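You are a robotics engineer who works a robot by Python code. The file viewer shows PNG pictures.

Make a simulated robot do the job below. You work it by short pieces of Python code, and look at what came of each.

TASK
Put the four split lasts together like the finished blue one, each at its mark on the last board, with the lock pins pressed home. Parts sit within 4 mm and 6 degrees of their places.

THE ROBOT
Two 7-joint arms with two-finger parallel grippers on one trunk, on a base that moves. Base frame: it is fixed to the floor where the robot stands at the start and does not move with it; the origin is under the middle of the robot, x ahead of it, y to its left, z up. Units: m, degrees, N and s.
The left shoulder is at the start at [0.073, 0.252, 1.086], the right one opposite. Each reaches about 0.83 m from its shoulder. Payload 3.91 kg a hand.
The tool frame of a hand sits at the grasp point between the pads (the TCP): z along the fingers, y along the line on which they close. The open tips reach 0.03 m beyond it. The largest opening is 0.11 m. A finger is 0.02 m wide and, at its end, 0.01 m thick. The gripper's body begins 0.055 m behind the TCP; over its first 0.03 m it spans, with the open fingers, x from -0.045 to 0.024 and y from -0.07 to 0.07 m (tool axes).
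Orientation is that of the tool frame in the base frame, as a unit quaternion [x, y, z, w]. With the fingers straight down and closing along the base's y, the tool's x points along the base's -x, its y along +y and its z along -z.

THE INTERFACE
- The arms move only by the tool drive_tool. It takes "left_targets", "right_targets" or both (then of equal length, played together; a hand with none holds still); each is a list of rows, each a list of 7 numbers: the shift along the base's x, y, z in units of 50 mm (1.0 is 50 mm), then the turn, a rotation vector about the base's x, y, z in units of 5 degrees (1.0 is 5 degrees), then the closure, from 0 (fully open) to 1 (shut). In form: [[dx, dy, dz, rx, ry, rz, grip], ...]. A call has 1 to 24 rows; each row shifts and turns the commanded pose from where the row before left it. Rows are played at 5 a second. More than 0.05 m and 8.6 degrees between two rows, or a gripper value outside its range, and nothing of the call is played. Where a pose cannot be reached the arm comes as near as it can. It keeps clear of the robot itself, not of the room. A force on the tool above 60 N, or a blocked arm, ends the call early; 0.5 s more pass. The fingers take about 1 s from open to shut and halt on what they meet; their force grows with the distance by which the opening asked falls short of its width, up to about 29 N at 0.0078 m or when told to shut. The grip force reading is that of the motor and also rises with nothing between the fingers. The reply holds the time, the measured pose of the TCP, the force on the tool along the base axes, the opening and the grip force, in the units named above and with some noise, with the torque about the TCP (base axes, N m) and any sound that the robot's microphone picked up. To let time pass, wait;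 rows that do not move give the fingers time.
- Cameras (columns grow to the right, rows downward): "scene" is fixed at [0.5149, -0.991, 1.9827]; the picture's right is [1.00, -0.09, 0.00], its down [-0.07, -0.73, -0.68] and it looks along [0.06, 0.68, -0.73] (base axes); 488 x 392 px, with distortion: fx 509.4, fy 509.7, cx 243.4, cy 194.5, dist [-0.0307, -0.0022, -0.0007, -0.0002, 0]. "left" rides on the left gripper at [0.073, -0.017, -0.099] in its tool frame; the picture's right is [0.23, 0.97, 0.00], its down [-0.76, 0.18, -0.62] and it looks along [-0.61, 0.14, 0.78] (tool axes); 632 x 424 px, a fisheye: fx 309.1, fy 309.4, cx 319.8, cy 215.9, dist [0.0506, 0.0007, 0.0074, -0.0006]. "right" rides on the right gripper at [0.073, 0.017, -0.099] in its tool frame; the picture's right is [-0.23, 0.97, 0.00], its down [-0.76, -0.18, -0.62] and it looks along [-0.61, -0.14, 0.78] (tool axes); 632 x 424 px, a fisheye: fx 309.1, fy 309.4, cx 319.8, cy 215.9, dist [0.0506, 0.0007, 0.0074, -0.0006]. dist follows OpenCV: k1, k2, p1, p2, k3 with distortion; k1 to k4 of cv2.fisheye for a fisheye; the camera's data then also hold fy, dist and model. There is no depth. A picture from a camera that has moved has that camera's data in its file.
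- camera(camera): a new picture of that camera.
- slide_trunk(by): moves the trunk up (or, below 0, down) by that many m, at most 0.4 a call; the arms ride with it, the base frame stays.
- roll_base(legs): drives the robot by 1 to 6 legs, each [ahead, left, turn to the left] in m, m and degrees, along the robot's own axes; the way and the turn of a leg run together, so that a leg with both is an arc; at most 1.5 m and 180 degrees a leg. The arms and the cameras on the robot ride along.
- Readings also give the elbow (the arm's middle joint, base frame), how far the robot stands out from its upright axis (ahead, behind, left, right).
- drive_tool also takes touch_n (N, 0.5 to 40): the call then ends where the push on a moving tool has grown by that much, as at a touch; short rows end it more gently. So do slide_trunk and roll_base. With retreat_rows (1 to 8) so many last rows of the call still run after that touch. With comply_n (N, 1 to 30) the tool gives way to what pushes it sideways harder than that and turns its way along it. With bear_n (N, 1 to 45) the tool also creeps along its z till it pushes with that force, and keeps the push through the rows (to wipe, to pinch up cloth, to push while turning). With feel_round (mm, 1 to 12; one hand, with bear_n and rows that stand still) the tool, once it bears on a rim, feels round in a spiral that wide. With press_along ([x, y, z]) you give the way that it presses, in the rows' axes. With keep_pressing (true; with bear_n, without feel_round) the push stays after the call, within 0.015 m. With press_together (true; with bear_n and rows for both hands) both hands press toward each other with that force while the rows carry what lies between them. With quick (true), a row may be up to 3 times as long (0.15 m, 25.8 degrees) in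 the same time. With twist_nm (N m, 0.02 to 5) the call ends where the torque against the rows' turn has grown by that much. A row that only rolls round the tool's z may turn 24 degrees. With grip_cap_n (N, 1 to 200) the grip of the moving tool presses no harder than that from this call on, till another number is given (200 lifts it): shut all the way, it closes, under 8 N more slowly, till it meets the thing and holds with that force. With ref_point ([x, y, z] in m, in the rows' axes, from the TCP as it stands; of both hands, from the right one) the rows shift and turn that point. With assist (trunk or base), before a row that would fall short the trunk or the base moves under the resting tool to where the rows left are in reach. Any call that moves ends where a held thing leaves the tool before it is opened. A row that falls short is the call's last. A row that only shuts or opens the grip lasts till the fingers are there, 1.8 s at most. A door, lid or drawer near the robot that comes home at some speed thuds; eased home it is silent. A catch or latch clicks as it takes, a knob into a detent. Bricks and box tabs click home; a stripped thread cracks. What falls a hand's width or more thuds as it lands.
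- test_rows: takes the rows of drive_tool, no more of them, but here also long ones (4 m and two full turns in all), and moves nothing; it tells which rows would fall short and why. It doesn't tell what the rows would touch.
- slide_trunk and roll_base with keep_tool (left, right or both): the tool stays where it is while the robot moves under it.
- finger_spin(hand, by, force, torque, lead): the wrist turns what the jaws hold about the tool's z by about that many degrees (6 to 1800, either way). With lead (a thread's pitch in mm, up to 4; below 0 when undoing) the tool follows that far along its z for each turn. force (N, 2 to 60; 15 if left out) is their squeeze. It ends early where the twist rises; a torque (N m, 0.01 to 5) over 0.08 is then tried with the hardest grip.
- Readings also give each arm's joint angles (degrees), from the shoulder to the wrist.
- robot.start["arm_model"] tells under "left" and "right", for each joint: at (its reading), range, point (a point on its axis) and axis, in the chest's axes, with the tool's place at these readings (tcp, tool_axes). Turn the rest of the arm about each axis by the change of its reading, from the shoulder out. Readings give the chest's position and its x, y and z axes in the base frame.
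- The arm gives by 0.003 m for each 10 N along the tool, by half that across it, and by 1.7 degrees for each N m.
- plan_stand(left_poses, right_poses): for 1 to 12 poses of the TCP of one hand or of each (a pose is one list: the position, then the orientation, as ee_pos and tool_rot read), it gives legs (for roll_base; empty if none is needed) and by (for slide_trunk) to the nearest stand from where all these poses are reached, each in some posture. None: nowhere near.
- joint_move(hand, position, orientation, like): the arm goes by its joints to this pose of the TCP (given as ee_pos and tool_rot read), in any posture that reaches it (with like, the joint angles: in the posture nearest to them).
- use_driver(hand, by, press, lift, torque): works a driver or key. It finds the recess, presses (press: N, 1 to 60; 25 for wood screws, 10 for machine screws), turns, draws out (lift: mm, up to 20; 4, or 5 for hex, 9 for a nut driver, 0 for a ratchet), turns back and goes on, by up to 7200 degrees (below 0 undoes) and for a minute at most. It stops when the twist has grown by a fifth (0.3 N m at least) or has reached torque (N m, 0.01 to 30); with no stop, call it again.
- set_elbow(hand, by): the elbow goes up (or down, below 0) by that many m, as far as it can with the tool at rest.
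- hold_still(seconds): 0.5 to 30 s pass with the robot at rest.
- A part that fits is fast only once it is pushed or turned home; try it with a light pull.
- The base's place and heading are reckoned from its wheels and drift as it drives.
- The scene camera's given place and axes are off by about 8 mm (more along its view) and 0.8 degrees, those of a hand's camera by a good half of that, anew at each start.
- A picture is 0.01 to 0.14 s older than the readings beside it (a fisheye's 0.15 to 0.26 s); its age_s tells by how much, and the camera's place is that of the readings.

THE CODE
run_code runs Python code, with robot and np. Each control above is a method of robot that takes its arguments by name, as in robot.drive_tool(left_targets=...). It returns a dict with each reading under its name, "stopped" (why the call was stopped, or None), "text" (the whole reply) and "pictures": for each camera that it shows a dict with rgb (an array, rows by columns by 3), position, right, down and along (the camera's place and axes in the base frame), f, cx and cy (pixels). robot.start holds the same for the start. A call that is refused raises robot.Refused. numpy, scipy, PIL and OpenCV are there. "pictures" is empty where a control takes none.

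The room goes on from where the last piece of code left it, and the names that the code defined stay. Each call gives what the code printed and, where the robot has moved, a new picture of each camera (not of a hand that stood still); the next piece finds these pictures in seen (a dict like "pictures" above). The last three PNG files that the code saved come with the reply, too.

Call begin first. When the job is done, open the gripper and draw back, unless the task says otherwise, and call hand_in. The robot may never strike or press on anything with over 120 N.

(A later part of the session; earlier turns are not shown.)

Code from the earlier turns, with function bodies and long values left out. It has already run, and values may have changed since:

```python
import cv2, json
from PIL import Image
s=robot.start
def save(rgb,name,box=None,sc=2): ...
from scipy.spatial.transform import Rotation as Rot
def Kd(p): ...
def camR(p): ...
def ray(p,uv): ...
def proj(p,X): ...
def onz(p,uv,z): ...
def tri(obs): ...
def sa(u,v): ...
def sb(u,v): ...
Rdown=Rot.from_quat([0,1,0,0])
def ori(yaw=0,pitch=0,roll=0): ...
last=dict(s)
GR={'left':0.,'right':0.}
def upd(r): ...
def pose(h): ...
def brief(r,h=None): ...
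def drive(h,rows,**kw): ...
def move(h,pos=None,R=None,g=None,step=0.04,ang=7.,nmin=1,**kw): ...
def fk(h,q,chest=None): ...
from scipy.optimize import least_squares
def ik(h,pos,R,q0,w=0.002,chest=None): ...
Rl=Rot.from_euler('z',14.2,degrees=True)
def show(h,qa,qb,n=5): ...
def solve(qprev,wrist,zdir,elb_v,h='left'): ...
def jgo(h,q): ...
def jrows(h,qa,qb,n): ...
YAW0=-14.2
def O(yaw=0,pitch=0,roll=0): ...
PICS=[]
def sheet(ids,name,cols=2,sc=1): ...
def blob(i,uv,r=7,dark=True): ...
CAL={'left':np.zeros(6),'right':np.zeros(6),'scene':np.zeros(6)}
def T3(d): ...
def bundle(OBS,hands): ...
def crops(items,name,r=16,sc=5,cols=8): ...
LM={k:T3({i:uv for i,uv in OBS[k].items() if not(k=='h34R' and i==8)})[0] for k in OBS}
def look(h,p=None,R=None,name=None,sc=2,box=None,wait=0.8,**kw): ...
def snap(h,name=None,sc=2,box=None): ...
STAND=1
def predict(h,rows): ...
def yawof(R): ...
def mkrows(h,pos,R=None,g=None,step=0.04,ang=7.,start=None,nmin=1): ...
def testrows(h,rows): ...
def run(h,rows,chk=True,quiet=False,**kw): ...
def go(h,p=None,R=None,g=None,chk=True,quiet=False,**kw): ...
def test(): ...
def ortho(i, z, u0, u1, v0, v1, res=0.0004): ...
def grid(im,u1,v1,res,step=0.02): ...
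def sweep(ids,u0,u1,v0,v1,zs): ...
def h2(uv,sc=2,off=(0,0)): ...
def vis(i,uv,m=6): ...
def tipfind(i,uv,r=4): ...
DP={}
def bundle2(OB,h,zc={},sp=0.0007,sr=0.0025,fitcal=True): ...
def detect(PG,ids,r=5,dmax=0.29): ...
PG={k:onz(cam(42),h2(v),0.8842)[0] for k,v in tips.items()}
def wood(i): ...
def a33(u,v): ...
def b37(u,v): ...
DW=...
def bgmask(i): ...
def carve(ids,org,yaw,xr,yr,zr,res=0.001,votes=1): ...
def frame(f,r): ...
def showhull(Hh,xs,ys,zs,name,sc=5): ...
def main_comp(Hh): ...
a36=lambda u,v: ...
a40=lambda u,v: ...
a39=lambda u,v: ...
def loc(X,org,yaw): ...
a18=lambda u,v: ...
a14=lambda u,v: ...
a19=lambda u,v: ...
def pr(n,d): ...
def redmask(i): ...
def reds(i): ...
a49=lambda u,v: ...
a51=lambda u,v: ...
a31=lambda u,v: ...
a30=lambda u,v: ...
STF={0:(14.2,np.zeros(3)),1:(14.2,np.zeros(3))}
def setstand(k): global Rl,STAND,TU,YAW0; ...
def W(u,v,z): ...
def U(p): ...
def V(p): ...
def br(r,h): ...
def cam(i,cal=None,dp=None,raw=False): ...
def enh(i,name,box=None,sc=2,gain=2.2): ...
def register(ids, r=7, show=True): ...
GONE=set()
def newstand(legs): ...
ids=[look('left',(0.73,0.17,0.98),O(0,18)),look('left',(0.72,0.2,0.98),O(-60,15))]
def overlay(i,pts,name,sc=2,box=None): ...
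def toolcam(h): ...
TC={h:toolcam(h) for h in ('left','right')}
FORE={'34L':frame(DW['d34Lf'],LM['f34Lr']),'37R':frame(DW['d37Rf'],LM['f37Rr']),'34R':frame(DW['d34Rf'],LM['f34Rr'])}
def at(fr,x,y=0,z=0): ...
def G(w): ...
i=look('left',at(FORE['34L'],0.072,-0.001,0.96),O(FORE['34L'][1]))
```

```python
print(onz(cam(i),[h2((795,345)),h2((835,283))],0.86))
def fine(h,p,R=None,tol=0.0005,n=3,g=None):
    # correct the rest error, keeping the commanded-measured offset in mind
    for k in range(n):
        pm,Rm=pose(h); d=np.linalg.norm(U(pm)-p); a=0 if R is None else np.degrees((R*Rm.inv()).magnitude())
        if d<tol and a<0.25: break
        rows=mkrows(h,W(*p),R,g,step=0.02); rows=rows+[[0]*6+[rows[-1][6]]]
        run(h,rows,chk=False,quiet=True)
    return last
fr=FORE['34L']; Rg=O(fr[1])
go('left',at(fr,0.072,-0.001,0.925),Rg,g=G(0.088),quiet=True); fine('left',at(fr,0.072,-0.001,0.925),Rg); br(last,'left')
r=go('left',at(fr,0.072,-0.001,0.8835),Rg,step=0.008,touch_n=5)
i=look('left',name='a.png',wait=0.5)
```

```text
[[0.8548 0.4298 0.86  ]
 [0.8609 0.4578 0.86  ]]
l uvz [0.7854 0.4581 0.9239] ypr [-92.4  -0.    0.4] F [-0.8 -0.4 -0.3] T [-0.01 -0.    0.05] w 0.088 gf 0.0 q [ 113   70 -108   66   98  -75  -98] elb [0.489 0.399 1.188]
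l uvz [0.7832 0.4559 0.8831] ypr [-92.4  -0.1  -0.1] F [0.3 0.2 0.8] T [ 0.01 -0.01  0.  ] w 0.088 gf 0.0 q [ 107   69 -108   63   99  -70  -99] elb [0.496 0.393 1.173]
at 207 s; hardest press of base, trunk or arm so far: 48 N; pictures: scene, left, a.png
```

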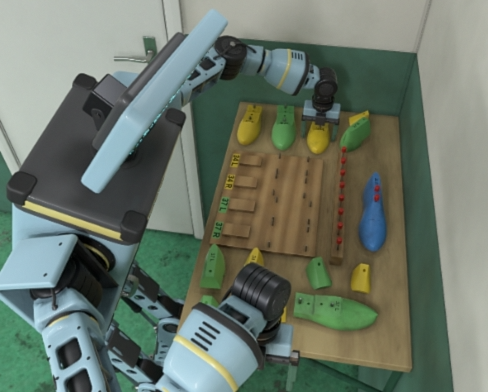

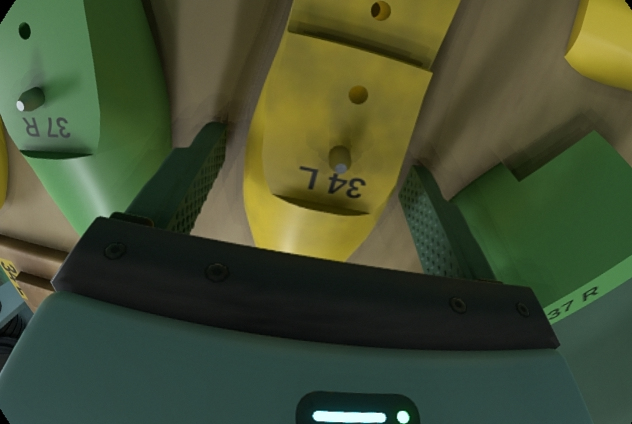

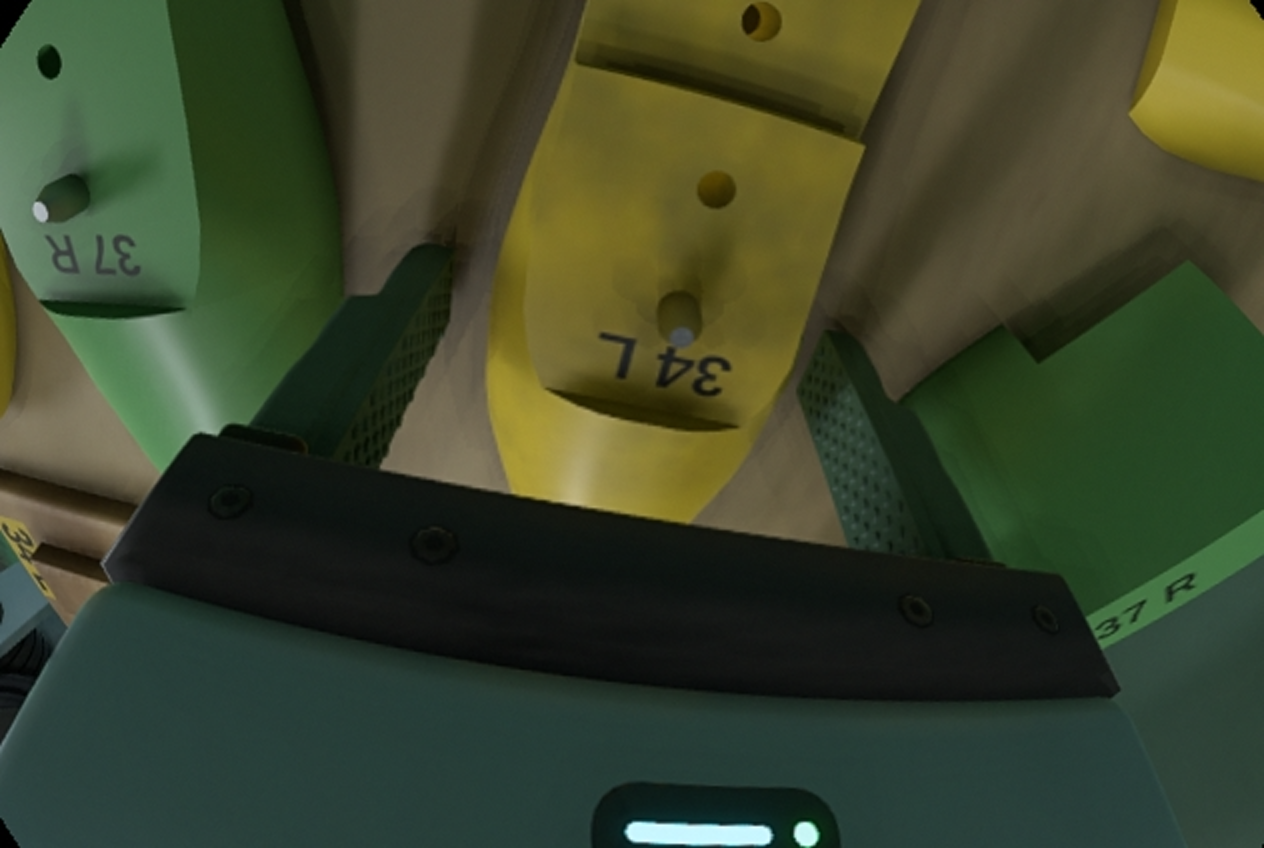

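```python
def grip(h,g,n=1,**kw):
    r=run(h,[[0]*6+[g]]*n,chk=False,quiet=True,**kw); print('grip w',r[h+'_gripper_width'],'f',r[h+'_gripper_force'],'F',V(r[h+'_contact_force']).round(1)); return r
def intool(h,uv,zt):
    d=ray(TC[h],uv)[0]; p=TC[h]['position']; return p+d*(zt-p[2])/d[2]
fine('left',at(fr,0.072,-0.001,0.8835),Rg,n=1)
grip('left',1.0,2); i=look('left',wait=0.5); br(last,'left'); zg=U(last['left_ee_pos'])[2]
def holes(i,pts,r=13): return [blob(i,p,r) for p in pts]
b0=holes(i,[(380,12),(358,95)]); print(b0, tipfind(i,(341,168),8))
p=U(last['left_ee_pos']); go('left',p+[0,0,0.015],step=0.005,quiet=True); i2=look('left',name='a.png'); br(last,'left'); print(last['left_mean force'])
b1=holes(i2,b0); print(b1,tipfind(i2,(341,168),8))
```

```text
grip w 0.0724 f 28.8 F [0.1 0.  0. ]
l uvz [0.7847 0.4575 0.8833] ypr [-92.7  -0.   -0.2] F [ 0.  -0.1 -0.3] T [-0.02 -0.1   0.02] w 0.0724 gf 29.0 q [ 109   68 -112   62  101  -70 -100] elb [0.502 0.393 1.173]
[(np.float64(371.68874643419235), np.float64(14.496490371146933)), (np.float64(351.4626747420365), np.float64(99.96101251108668))] None
l uvz [0.787  0.4582 0.8994] ypr [-92.7  -0.   -0.2] F [ 0.3  0.1 -3.3] T [-0.02  0.04  0.01] w 0.0724 gf 29.0 q [ 111   69 -111   64  100  -72  -99] elb [0.497 0.395 1.18 ]
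[-0.06, 0.01, -2.41]
[(np.float64(372.40103293132074), np.float64(14.505652065800462)), (np.float64(351.1875483815328), np.float64(99.01086720164595))] None
at 211 s; hardest press of base, trunk or arm so far: 48 N; pictures: scene, left, a.png
```

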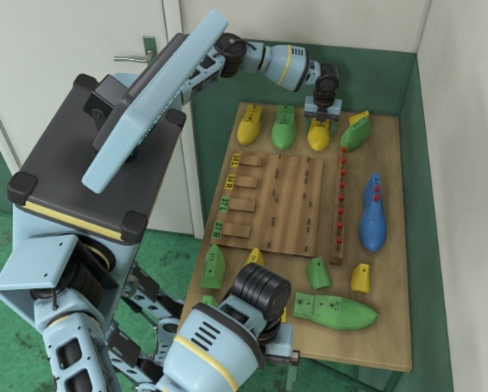

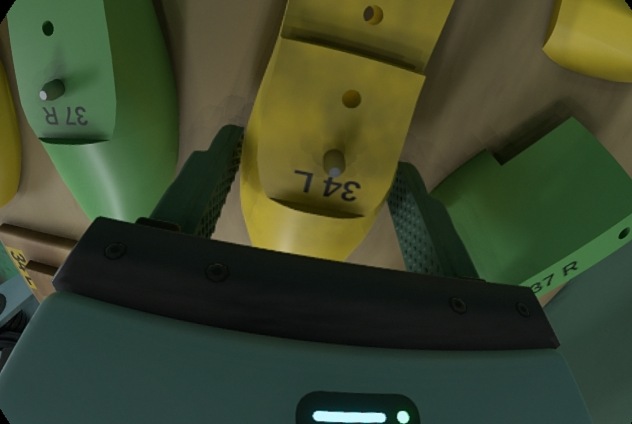

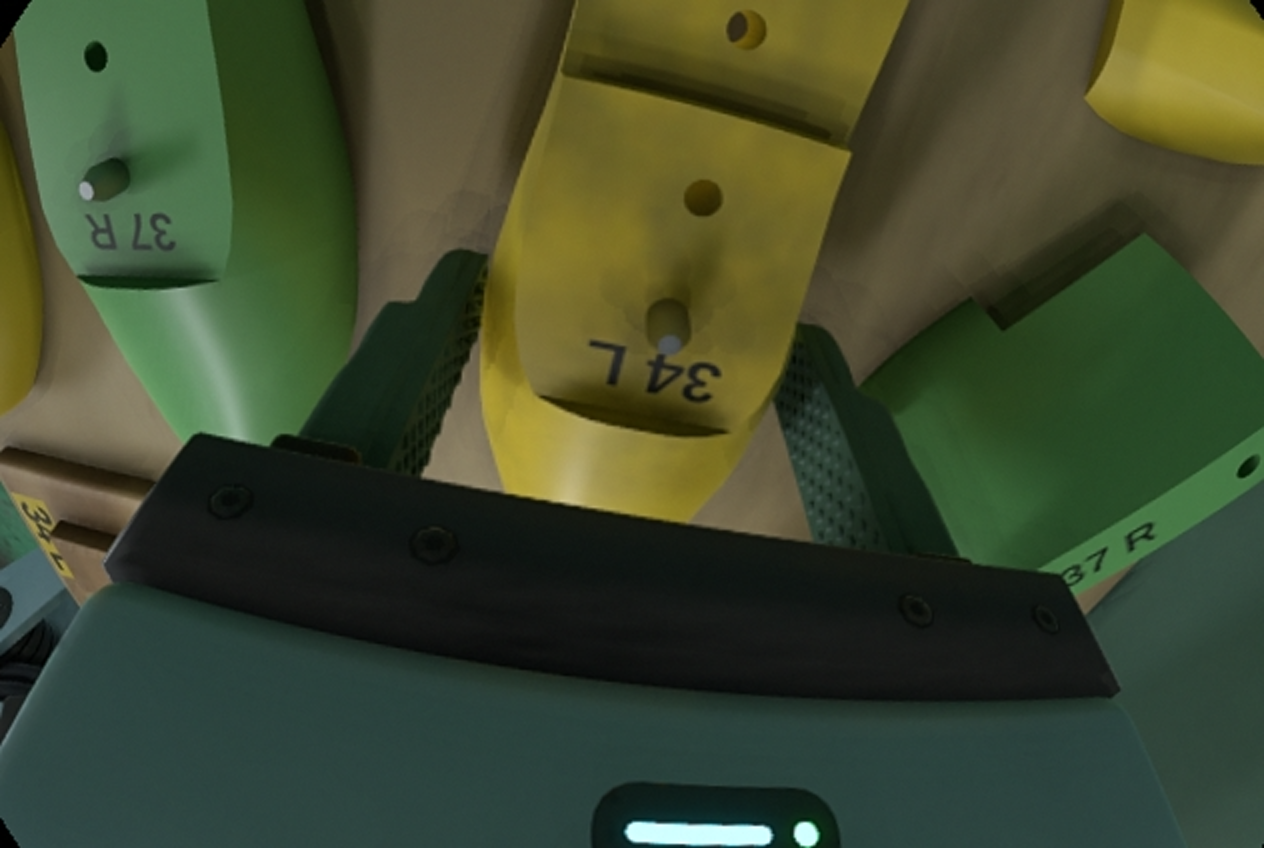

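```python
BY=-0.70
SLOT={}
for nm,(k1,k2),xb in [('34L',('b6','b7'),0.0355+0.0903),('34R',('b4','b5'),0.0355+0.0903),('37L',('b2','b3'),0.0392+0.0995),('37R',('b0','b1'),0.0392+0.0995)]:
    bc=(PG[k1]+PG[k2])/2; SLOT[nm]=(at((bc[:2],BY),-xb)[:2],BY)
print(SLOT)
pr_=intool('left',(373.0,14.7),zg-0.8799); pf_=intool('left',b1[1],zg-0.8864); pd_=intool('left',(334.6,172.3),zg-0.8952)
print(pr_*1000,pf_*1000,pd_*1000,np.linalg.norm((pr_-pf_)[:2]),np.linalg.norm((pr_-pd_)[:2]))
def toolpose_for(pt,dt,Xw,yaw,Rhint):
    # tool pose that puts the held point pt at Xw, with the held direction dt heading yaw; tilt as in Rhint
    R=Rl*Rhint; d=R.apply(dt); R=Rot.from_euler('z',yaw-np.degrees(np.arctan2(d[1],d[0])),degrees=True)*R
    return np.array(Xw)-R.apply(pt),Rl.inv()*R
HELD=(pr_,pd_-pr_)
pt,Rt=toolpose_for(*HELD,at(SLOT['34L'],0,0,0.8799+0.012),BY,O(0)); print(pt,yawof(Rt))
p=U(last['left_ee_pos']); go('left',[p[0]-0.005,p[1]-0.005,0.985],step=0.02,quiet=True)
go('left',[pt[0],pt[1],0.985],Rt,step=0.02,ang=6,quiet=True)
go('left',pt+[0,0,0.04],Rt,step=0.015,quiet=True); fine('left',pt+[0,0,0.04],Rt)
i=look('left'); br(last,'left'); overlay(i,list(PG.values()),'a.png')
```

```text
{'34L': (array([0.6321, 0.3029]), -0.7), '34R': (array([0.631 , 0.2092]), -0.7), '37L': (array([0.6384, 0.1149]), -0.7), '37R': (array([0.6373, 0.021 ]), -0.7)}
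[69.2317  2.3955  3.4   ] [41.2097  2.4422 -3.1   ] [ 17.4885   2.7379 -11.9   ] 0.02802211238367651 0.05174435217171398
[0.7013 0.2992 0.8953] -1.0791067285042368
l uvz [0.7018 0.3002 0.9365] ypr [-0.9 -0.1 -0.2] F [-0.7 -0.1 -2.5] T [-0.   -0.03  0.03] w 0.0724 gf 28.8 q [ 110   82 -102  111   86  -78   28] elb [0.422 0.422 1.188]
at 220 s; hardest press of base, trunk or arm so far: 48 N; pictures: scene, left, a.png
```

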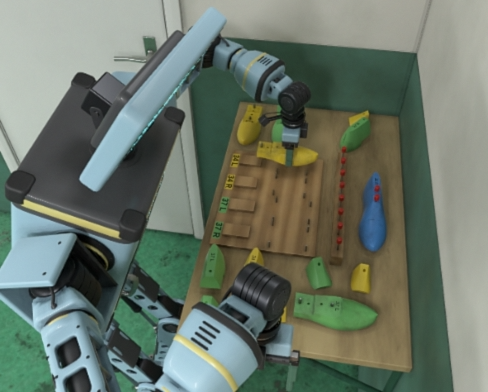

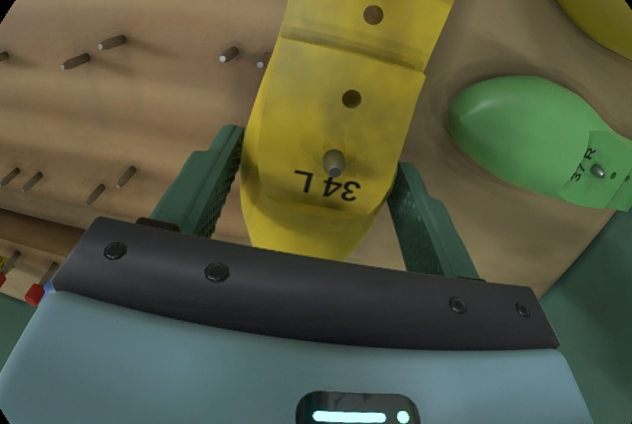

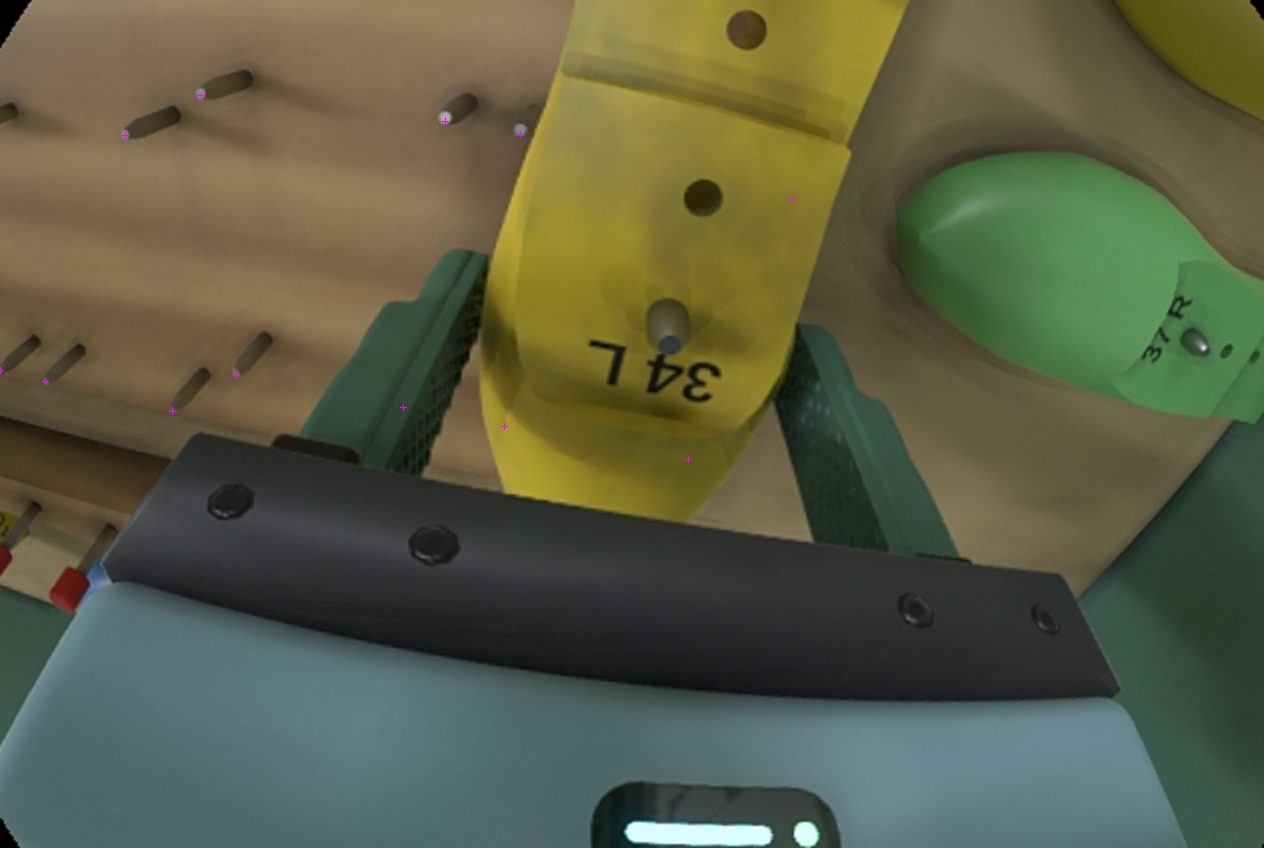

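```python
def fixpic(i,r=4,extra=[],dmax=0.26,show=True):
    c=cam(i,raw=True); ob=list(extra)
    for n,X in PG.items():
        if n in GONE: continue
        uv=proj(c,X)[0]
        if np.linalg.norm(X-c['position'])<dmax and 10<uv[0]<622 and 10<uv[1]<300:
            t=tipfind(i,uv,r)
            if t:
                px=PICS[i]['rgb'][int(round(t[1])),int(round(t[0]))].astype(float)
                if px[2]>0.72*px[1] and px[0]>0.8*px[1]: ob.append((X,np.array(t)))
    if len(ob)<2: print('fixpic: too few',len(ob)); DP.pop(i,None); return 0
    Xs=np.array([o[0] for o in ob]); ts=np.array([o[1] for o in ob])
    def f(x): return np.r_[(proj(cam(i,dp={i:x}),Xs)-ts).ravel()/0.4,x/np.array([.001,.001,.0005,.0015,.0015,.002])]
    o=least_squares(f,np.zeros(6),loss='cauchy',f_scale=2.5,x_scale=0.001); DP[i]=o.x
    if show: print('fix',i,'n',len(ob),'dp mm',(o.x[:3]*1000).round(1),'deg',np.degrees(o.x[3:]).round(2),'res',np.median(np.abs(o.fun[:-6])*.4).round(2))
    return len(ob)
def truetool(i):
    h=PICS[i]['hand']; c=cam(i); Rc=np.array([c['right'],c['down'],c['along']]).T; Rt=Rc@camR(TC[h]).T
    return c['position']-Rt@TC[h]['position'],Rot.from_matrix(Rt)
def heldnow(i,pt,dt):
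    p,R=truetool(i); d=R.apply(dt); return p+R.apply(pt),np.degrees(np.arctan2(d[1],d[0]))
def rel(h,d=(0,0,0),dyaw=0,about=None,n=1,settle=True,g=None,**kw):
    d=np.array(d,float)
    if about is not None and dyaw:   # turn about a map point
        a=U(last[h+'_ee_pos'])-about; d=d+Rot.from_euler('z',dyaw,degrees=True).apply(a)-a
    db=Rl.inv().apply(d); g=GR[h] if g is None else g
    rows=[list(db/n/0.05)+[0,0,dyaw/n/5,g]]*n+([[0]*6+[g]] if settle else [])
    return run(h,rows,chk=False,quiet=True,**kw)
def err(i,fr,held):
    X,yw=heldnow(i,*held); e=X[:2]-fr[0]; dy=(yw-fr[1]+180)%360-180
    print('err mm',(e*1000).round(2),'yaw',round(dy,2),'z',X[2].round(4)); return X,e,dy
fixpic(i); X,e,dy=err(i,SLOT['34L'],HELD)
rel('left',[-e[0],-e[1],-0.016],-dy,X,n=3)
i=look('left',wait=0.6); fixpic(i); X,e,dy=err(i,SLOT['34L'],HELD); br(last,'left')
```

```text
fix 59 n 6 dp mm [1.  0.1 0.1] deg [ 0.02 -0.02 -0.15] res 0.13
err mm [0.43 0.97] yaw 0.15 z 0.9324
fix 60 n 6 dp mm [ 1.2 -0.2 -0.3] deg [ 0.05  0.   -0.14] res 0.19
err mm [-0.17 -0.88] yaw 0.08 z 0.9178
l uvz [0.7005 0.2983 0.9211] ypr [-0.9 -0.1 -0.2] F [-0.3  0.3 -2. ] T [-0.01 -0.03  0.  ] w 0.0724 gf 28.8 q [ 109   82 -103  111   85  -76   29] elb [0.425 0.421 1.185]
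at 221 s; hardest press of base, trunk or arm so far: 48 N; pictures: scene, left
```

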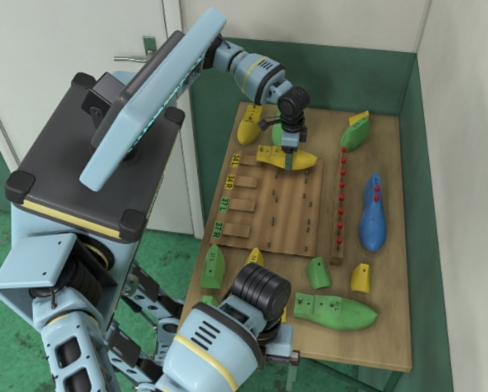

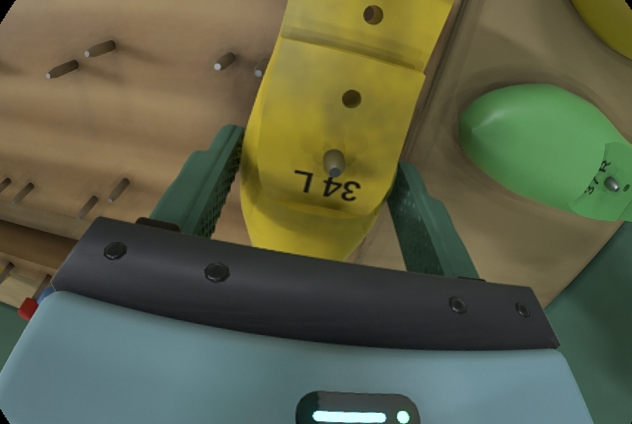

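```python
r=rel('left',[0.0002,0.0007,-0.020],n=8,touch_n=4); br(r,'left')
i=look('left',wait=0.6); fixpic(i); X,e,dy=err(i,SLOT['34L'],HELD); br(last,'left'); print(last['left_mean force'])
```

```text
l uvz [0.7007 0.2974 0.8998] ypr [-0.9 -0.1 -0.2] F [-0.5 -0.8 -2. ] T [ 0.   -0.01  0.04] w 0.0724 gf 29.1 q [ 106   81 -104  110   83  -73   29] elb [0.431 0.417 1.184]
fix 61 n 7 dp mm [ 1.1  0.3 -0.8] deg [ 0.09  0.01 -0.07] res 0.27
err mm [-0.97  0.07] yaw 0.16 z 0.8976
l uvz [0.7007 0.2974 0.9001] ypr [-0.9 -0.1 -0.2] F [-0.2  0.1 -2.9] T [ 0.03 -0.    0.01] w 0.0724 gf 29.0 q [ 106   81 -104  110   83  -73   29] elb [0.431 0.417 1.184]
[0.08, 0.52, -2.34]
at 224 s; hardest press of base, trunk or arm so far: 48 N; pictures: scene, left
```

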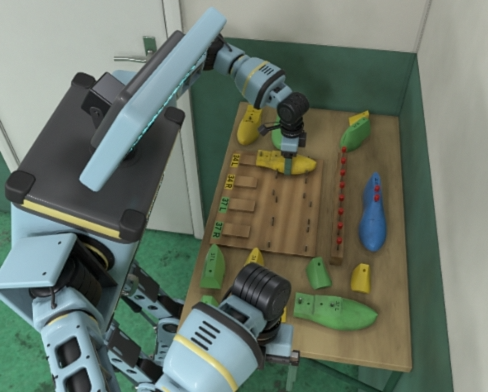

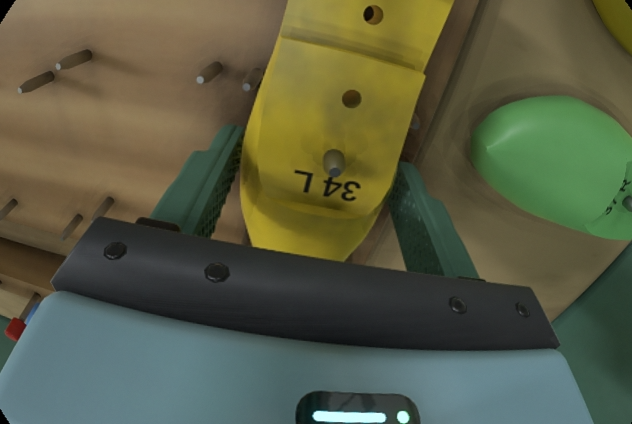

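```python
r=rel('left',[0.0008,0,-0.009],n=8,touch_n=4); br(r,'left')
i=look('left',wait=0.6); fixpic(i); X,e,dy=err(i,SLOT['34L'],HELD); br(last,'left'); print(last['left_mean force'])
```

```text
l uvz [0.7004 0.299  0.8961] ypr [-0.9 -0.1 -0.2] F [ 0.   0.3 -2.9] T [ 0.   -0.02 -0.03] w 0.0724 gf 28.6 q [ 106   81 -104  109   83  -72   29] elb [0.433 0.42  1.181]
  >> stopped in row 8 (left hand): the force on the tool changed by as much as was asked; the commanded pose now lies on the row's line, as far along as the tool got
l uvz [0.7004 0.299  0.8961] ypr [-0.9 -0.1 -0.2] F [ 0.   0.3 -2.9] T [ 0.   -0.02 -0.03] w 0.0724 gf 28.6 q [ 106   81 -104  109   83  -72   29] elb [0.433 0.42  1.181]
  >> stopped in row 8 (left hand): the force on the tool changed by as much as was asked; the commanded pose now lies on the row's line, as far along as the tool got
fix 62 n 7 dp mm [ 0.2 -0.5 -0.6] deg [ 0.06 -0.01 -0.12] res 0.16
err mm [-0.47  0.46] yaw 0.18 z 0.8919
l uvz [0.7005 0.299  0.8961] ypr [-0.9 -0.1 -0.2] F [-0.4  0.2 -2.3] T [ 0.01 -0.02  0.  ] w 0.0724 gf 28.7 q [ 106   81 -104  109   83  -72   29] elb [0.433 0.42  1.181]
[-0.35, -0.18, -2.25]
at 227 s; hardest press of base, trunk or arm so far: 48 N; pictures: scene, left
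```

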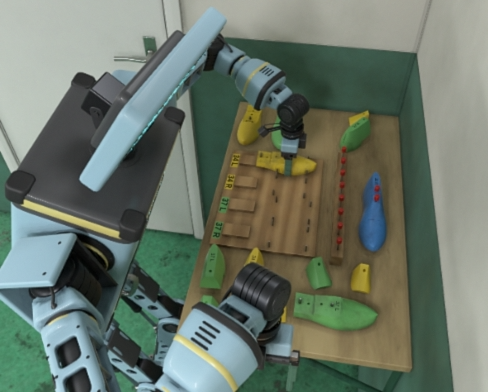

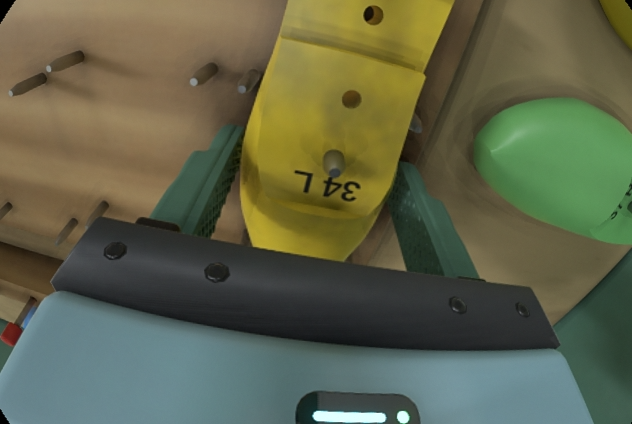

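```python
rel('left',[0,0,-0.001]); r=upd(robot.hold_still(seconds=0.5)); br(r,'left')
grip('left',G(0.082),2)
p=U(last['left_ee_pos']); go('left',p+[0,0,0.06],step=0.012,quiet=True)
ids=[look('left',(0.70,0.30,0.98),O(0,15),g=0),look('left',(0.76,0.31,0.99),O(0,15))]
for i in ids: fixpic(i)
save(PICS[ids[0]]['rgb'],'a.png',(200,0,480,280),4); save(PICS[ids[1]]['rgb'],'b.png',(200,0,480,280),4)
```

```text
l uvz [0.7006 0.299  0.896 ] ypr [-0.9 -0.  -0.1] F [-0.   0.  -0.4] T [ 0.07 -0.1   0.  ] w 0.0724 gf 28.3 q [ 106   81 -104  109   83  -72   29] elb [0.433 0.42  1.181]
grip w 0.0824 f 0.1 F [ 0.2 -0.6  0. ]
fix 63 n 8 dp mm [-0.8  1.5  0.3] deg [ 0.03  0.   -0.11] res 0.09
fix 64 n 5 dp mm [-0.8  1.  -0.8] deg [ 0.03  0.02 -0.06] res 0.18
at 233 s; hardest press of base, trunk or arm so far: 48 N; pictures: scene, left, a.png, b.png
```

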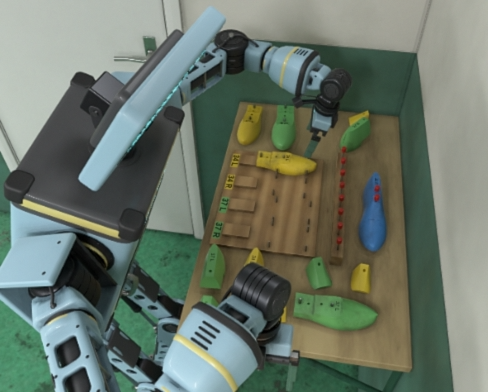

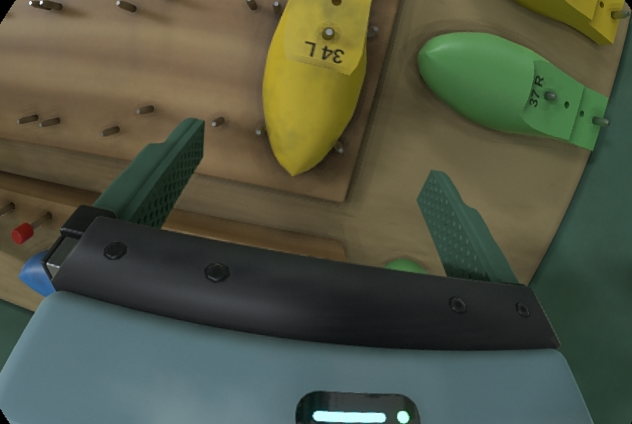

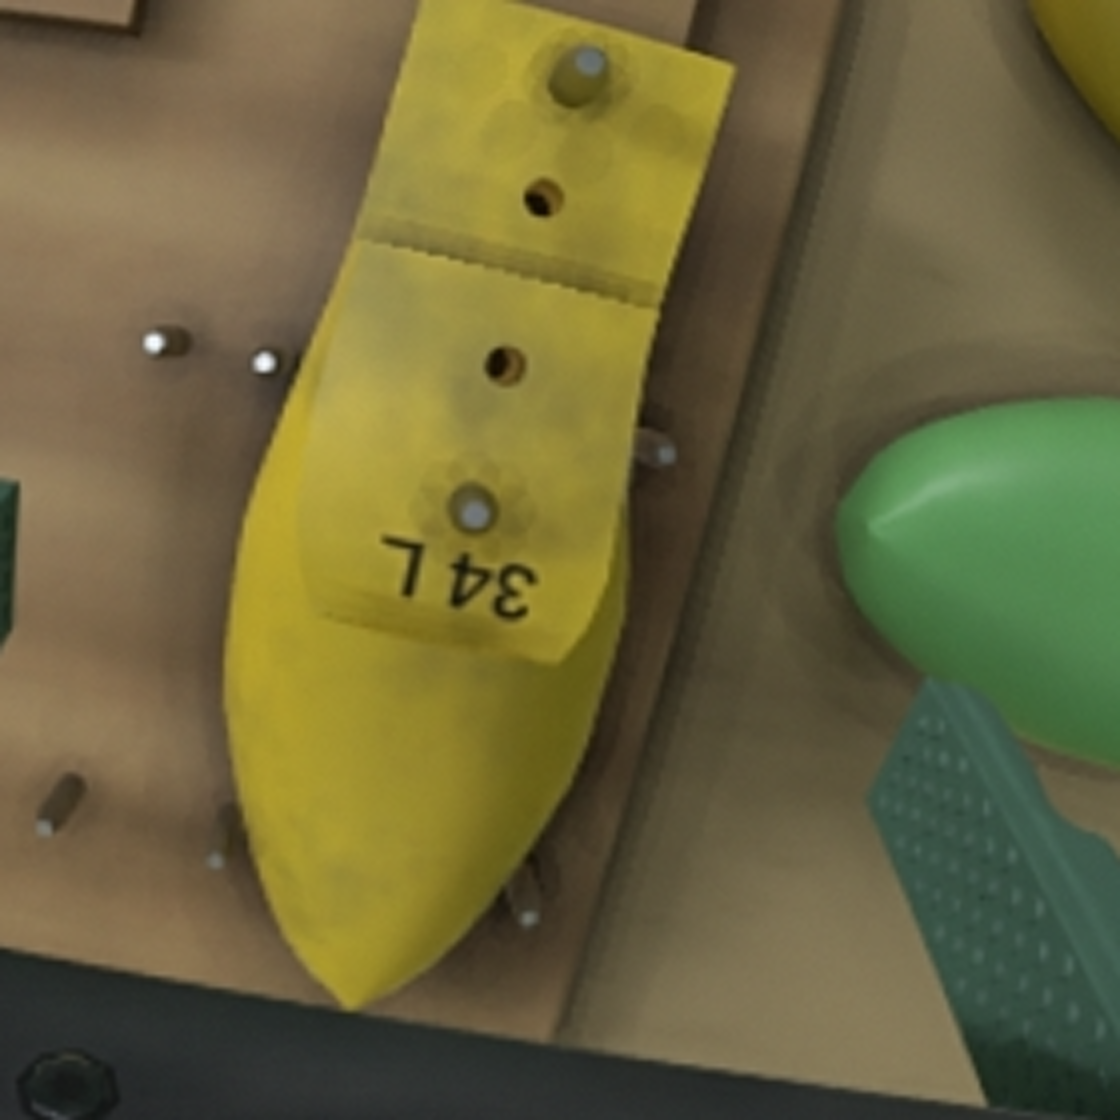

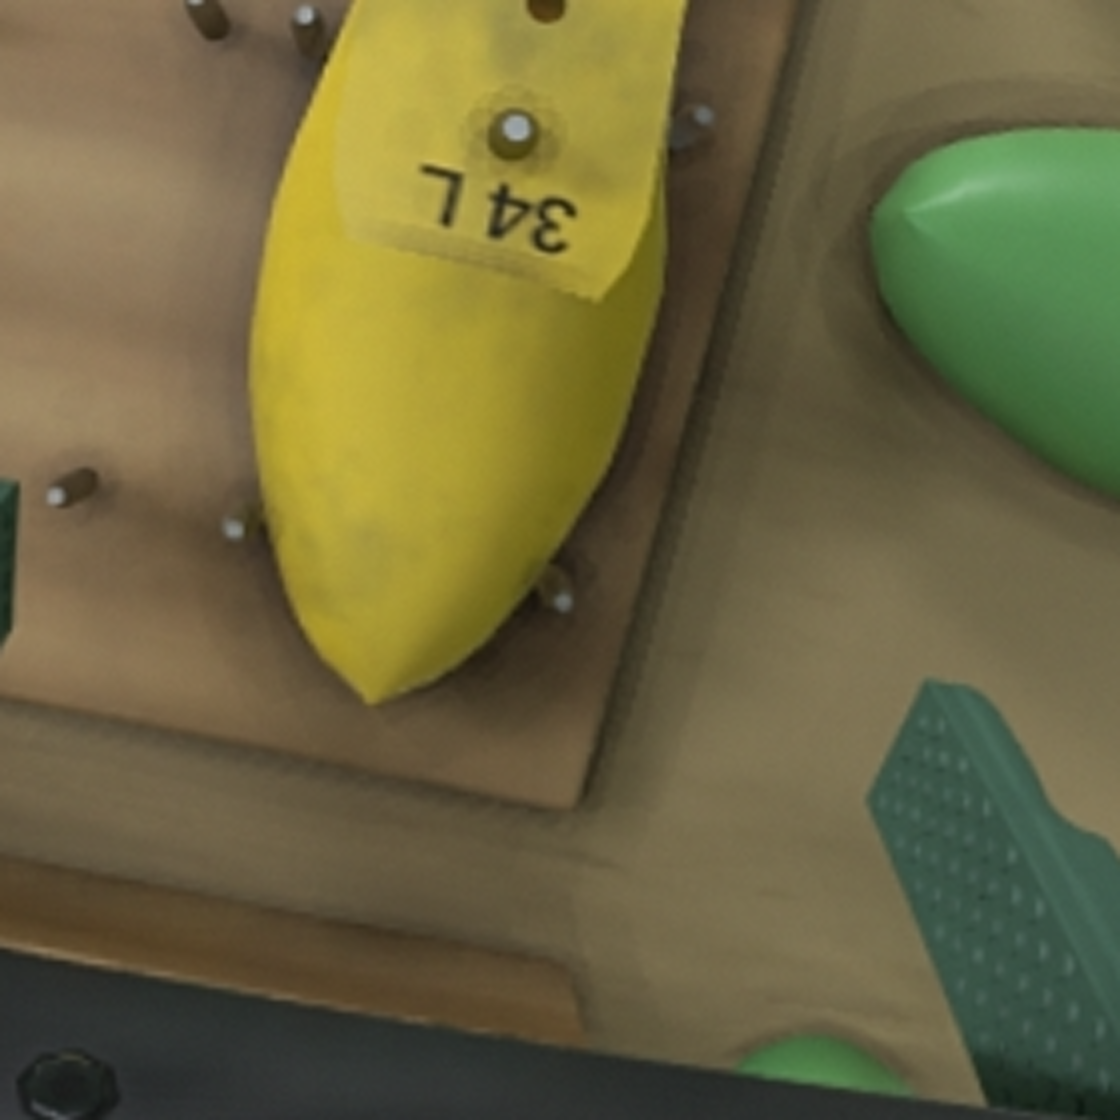

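```python
def lookfrom(cp,yaw,pitch,h='left',**kw):
    R=O(yaw,pitch); p=np.array(cp)-(Rl*R).apply(TC[h]['position']); return look(h,p,R,**kw)
ims=[];gp={}
for k,dv in [('b7',-0.004),('b6',0.004),('a6',0.004),('a7',-0.004)]:
    i=lookfrom([PG[k][0],PG[k][1]+dv,1.055],0,22); fixpic(i); gp[k]=i
    res=0.0001; im=ortho(i,0.872,PG[k][0]-0.015,PG[k][0]+0.015,PG[k][1]-0.015,PG[k][1]+0.015,res)[:300,:300]
    f=im.astype(float); y=(f[...,1]-f[...,2])/(f[...,1]+1); row=y[148:153].mean(0)
    side=row[150:] if dv<0 else row[150::-1]; lo,hi=0.25,np.median(side[110:140]); j=np.where(side<(lo+hi)/2)[0].max()
    print(k,'gap centre to outline mm',j*res*1000,'hi',hi.round(2)); cv2.drawMarker(im,(150,150),(255,0,255)); ims.append(im)
Image.fromarray(np.hstack(ims)).save('a.png')
def tipsof(pts,ids,r=6):
    out={}
    for n,X in pts.items():
        d={}
        for i in ids:
            uv=proj(cam(i),X)[0]
            if vis(i,uv,r+4):
                t=tipfind(i,uv,r)
                if t: d[i]=t
        if len(d)>=2: X2,e=T3(d); out[n]=X2; print(n,(X2*1000).round(1),len(d),np.abs(e).max())
    return out
o=tipsof({'r':at(SLOT['34L'],-0.0197,0,0.908),'f':at(SLOT['34L'],0.0509,0,0.907)},[63,64]+list(gp.values()))
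print(at(SLOT['34L'],-0.0197,0,0.908),at(SLOT['34L'],0.0509,0,0.907))
```

```text
fix 65 n 5 dp mm [-0.4  0.2  0.2] deg [-0.01  0.01 -0.17] res 0.1
b7 gap centre to outline mm 3.2 hi 0.74
fix 66 n 5 dp mm [-1.1  0.6 -0.3] deg [ 0.02  0.02 -0.09] res 0.11
b6 gap centre to outline mm 1.8000000000000003 hi 0.64
fix 67 n 7 dp mm [-0.2  0.1 -0.6] deg [-0.    0.04 -0.07] res 0.25
a6 gap centre to outline mm 3.9000000000000004 hi 0.54
fix 68 n 6 dp mm [ 0.1  0.  -0.6] deg [ 0.06  0.01 -0.11] res 0.14
a7 gap centre to outline mm 2.0 hi 0.44
r [612.7 304.1 909.6] 2 0.1
f [683.  303.2 907.5] 4 0.6
[0.6124 0.3032 0.908 ] [0.683  0.3023 0.907 ]
at 240 s; hardest press of base, trunk or arm so far: 48 N; pictures: scene, left, a.png
```

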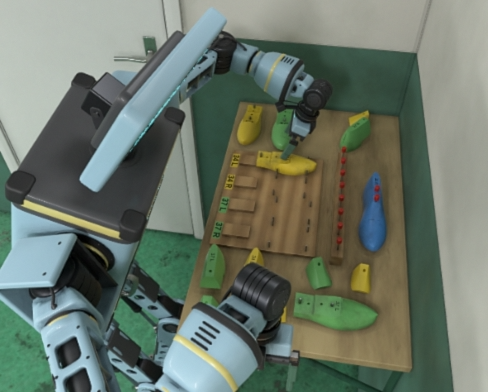

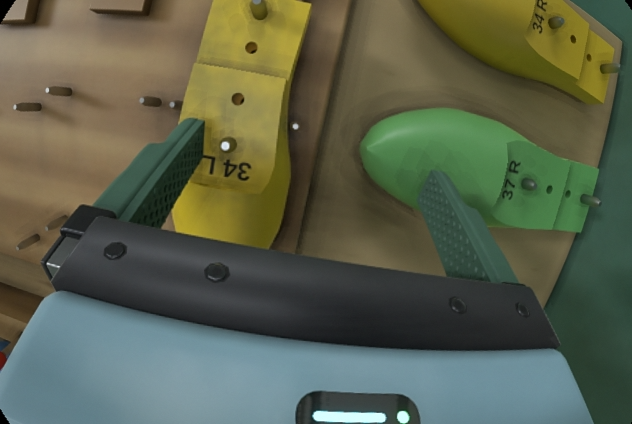

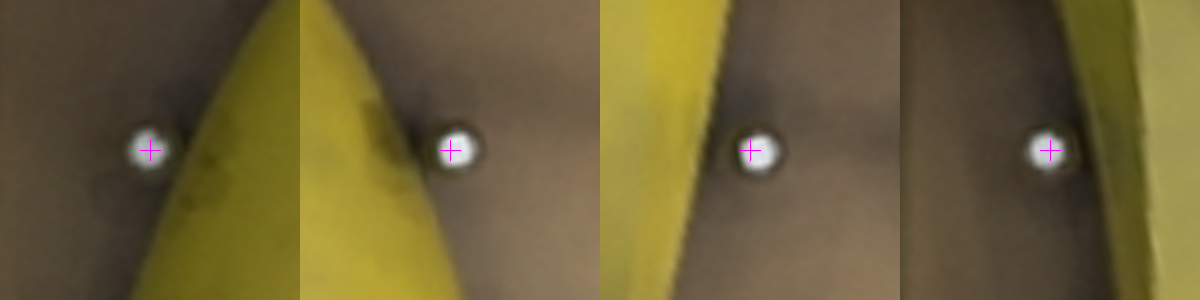

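```python
for nm,(k1,k2),xb,dy in [('34L',('b6','b7'),0.0382+0.0903,.0005),('34R',('b4','b5'),0.0382+0.0903,-.0005),('37L',('b2','b3'),0.0421+0.0995,.0005),('37R',('b0','b1'),0.0421+0.0995,-.0005)]:
    bc=(PG[k1]+PG[k2])/2; SLOT[nm]=(at((bc[:2],BY),-xb,dy)[:2],BY)
print(SLOT)
Rg=O(BY-0.2)
go('left',(0.7015,0.2995,0.945),Rg,g=G(0.086),quiet=True); fine('left',np.array([0.7015,0.2995,0.935]),Rg)
r=go('left',(0.7025,0.3005,0.8965),Rg,step=0.008,touch_n=5); fine('left',np.array([0.7015,0.2995,0.8965]),Rg,n=1)
grip('left',1.0,2); i=look('left',name='a.png',wait=0.5); br(last,'left'); fixpic(i)
```

```text
{'34L': (array([0.6294, 0.3034]), -0.7), '34R': (array([0.6283, 0.2088]), -0.7), '37L': (array([0.6355, 0.1154]), -0.7), '37R': (array([0.6344, 0.0206]), -0.7)}
l uvz [0.702  0.2991 0.8981] ypr [-0.9 -0.2  0. ] F [-0.3 -0.3 -0.4] T [ 0.01 -0.05  0.01] w 0.0857 gf 0.0 q [ 104   81 -102  109   83  -73   29] elb [0.433 0.419 1.183]
grip w 0.0723 f 29.4 F [0.9 0.2 0.3]
l uvz [0.701  0.2992 0.8965] ypr [-0.8  0.2 -0.3] F [0.7 0.1 0.2] T [-0.01 -0.05  0.06] w 0.0723 gf 29.1 q [ 104   81 -102  108   83  -73   28] elb [0.432 0.42  1.178]
fix 69 n 7 dp mm [ 0.7 -0.4 -1. ] deg [ 0.07  0.01 -0.13] res 0.23
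at 247 s; hardest press of base, trunk or arm so far: 48 N; pictures: scene, left, a.png
```

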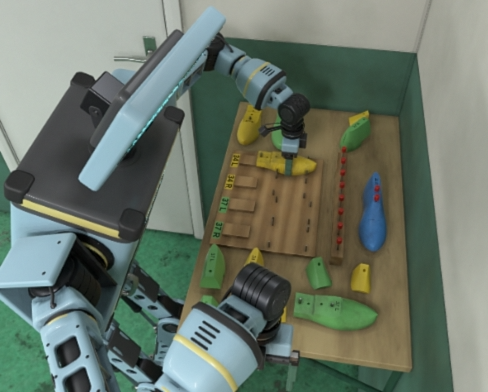

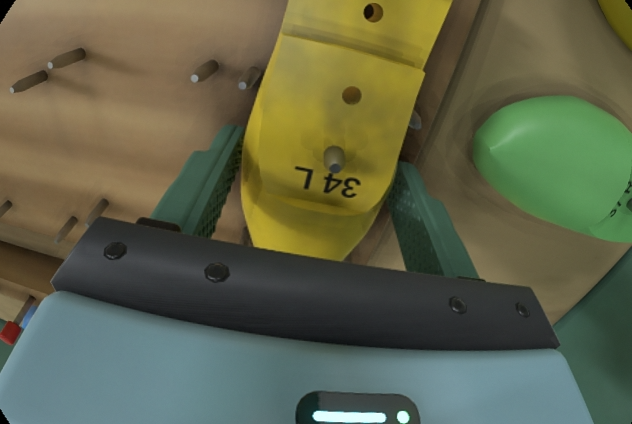

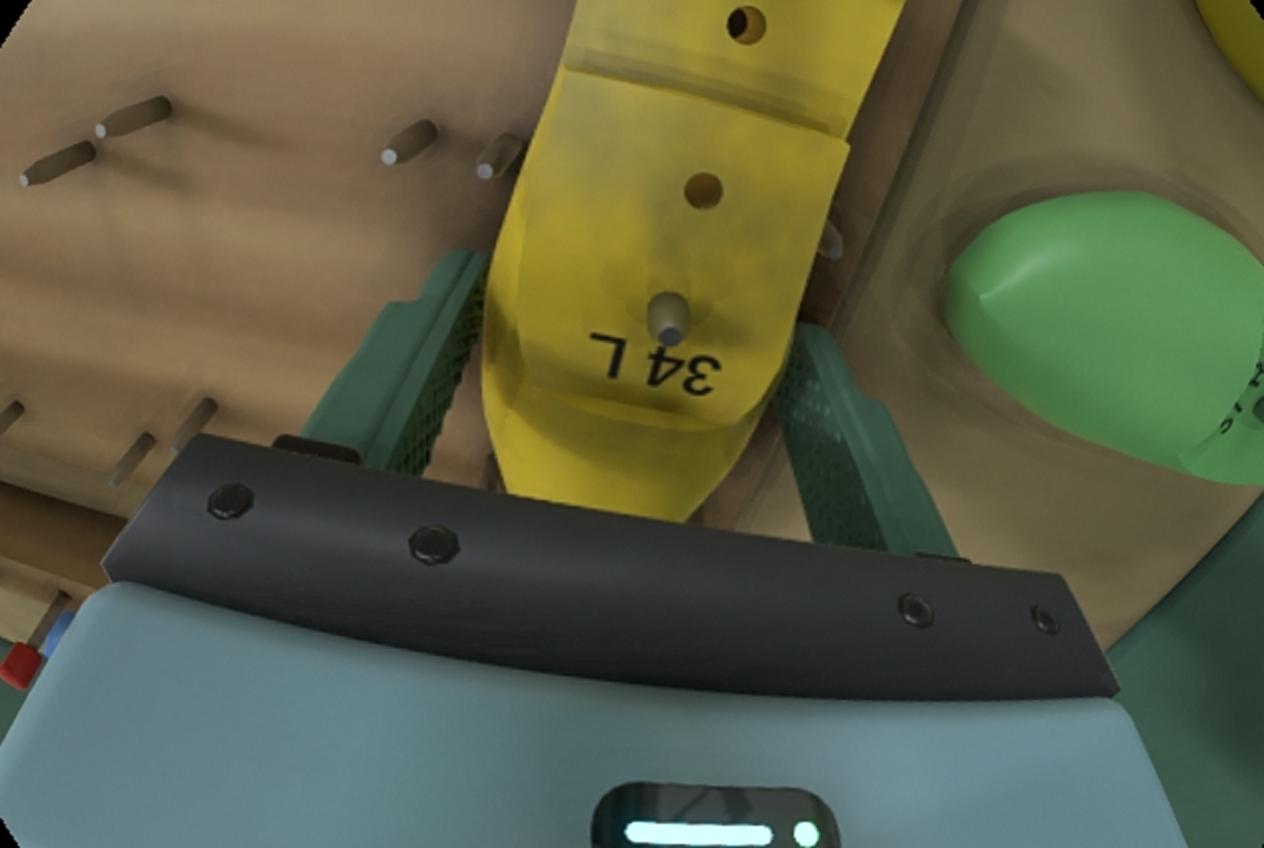

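```python
zt=truetool(i)[0][2]
pr_=intool('left',h2((746,24)),zt-0.8919); pd_=intool('left',h2((670,337)),zt-0.9072); HELD=(pr_,pd_-pr_); print(pr_,pd_)
X,e,dy=err(i,SLOT['34L'],HELD)
rel('left',[0,0,0.003]); 
def servo(h,fr,held,tol=0.0004,n=4,dz=0,**kw):
    for k in range(n+1):
        i=look(h,wait=0.5); fixpic(i,show=False,**kw); X,e,dy=err(i,fr,held)
        if (np.linalg.norm(e)<tol and abs(dy)<0.3) or k==n: break
        gain=0.8; rel(h,[-e[0]*gain,-e[1]*gain,0],-dy*gain,X)
    return i,X,e,dy
i,X,e,dy=servo('left',SLOT['34L'],HELD,n=3)
r=rel('left',[0,0,-0.006],n=6,touch_n=4); rel('left',[0,0,-0.001]); i=look('left',wait=0.5); br(last,'left'); fixpic(i); err(i,SLOT['34L'],HELD)
```

```text
[0.0701 0.0023 0.0049] [ 0.0182  0.0027 -0.0104]
err mm [2.26 0.  ] yaw 0.23 z 0.8921
err mm [3.03 0.23] yaw 0.16 z 0.8932
err mm [ 0.21 -0.39] yaw 0.29 z 0.8935
err mm [0.13 0.57] yaw -0.25 z 0.8937
err mm [-0.87  0.61] yaw -0.28 z 0.894
l uvz [0.6995 0.2983 0.8966] ypr [-1.3  0.2 -0.1] F [-0.3 -0.6  0. ] T [ 0.02  0.01 -0.03] w 0.0723 gf 28.9 q [ 104   81 -102  109   83  -73   28] elb [0.431 0.417 1.18 ]
  >> stopped in row 5 (left hand): the force on the tool changed by as much as was asked; the commanded pose now lies on the row's line, as far along as the tool got
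l uvz [0.7002 0.2989 0.8969] ypr [-1.3  0.2 -0.1] F [ 1.  -1.3  2.5] T [0.05 0.03 0.04] w 0.0723 gf 29.3 q [ 104   81 -102  109   83  -73   28] elb [0.43  0.418 1.181]
fix 74 n 7 dp mm [-0.2 -0.  -1. ] deg [ 0.03 -0.05 -0.1 ] res 0.45
err mm [0.89 0.27] yaw -0.24 z 0.8921
at 254 s; hardest press of base, trunk or arm so far: 48 N; pictures: scene
```

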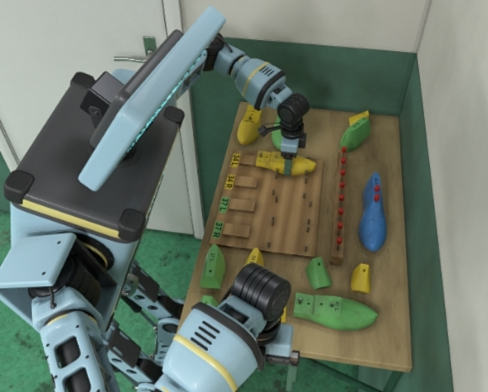

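```python
grip('left',G(0.080),2)
p=U(last['left_ee_pos']); go('left',p+[0,0,0.07],step=0.012,quiet=True)
fr=FORE['34R']; print(fr); Rg=O(fr[1])
go('left',(0.62,0.40,1.0),O(-50),g=G(0.09),quiet=True)
i=look('left',at(fr,0.072,0.001,0.96),Rg); br(last,'left')
overlay(i,[LM['f34Rf'],LM['f34Rr'],DW['d34Rf'],at(fr,0.153,0,0.8754)],'a.png')
```

```text
grip w 0.0801 f 0.1 F [ 0.1 -0.1 -0.1]
(array([0.5543, 0.5374]), np.float64(-90.82886411771032))
l uvz [0.5545 0.4628 0.9605] ypr [-90.5   0.5   0.1] F [-0.6  0.5 -0.2] T [-0.01 -0.01  0.  ] w 0.0906 gf 0.1 q [110 112 -98 109  87 -82 -94] elb [0.25  0.414 1.194]
at 261 s; hardest press of base, trunk or arm so far: 48 N; pictures: scene, left, a.png
```

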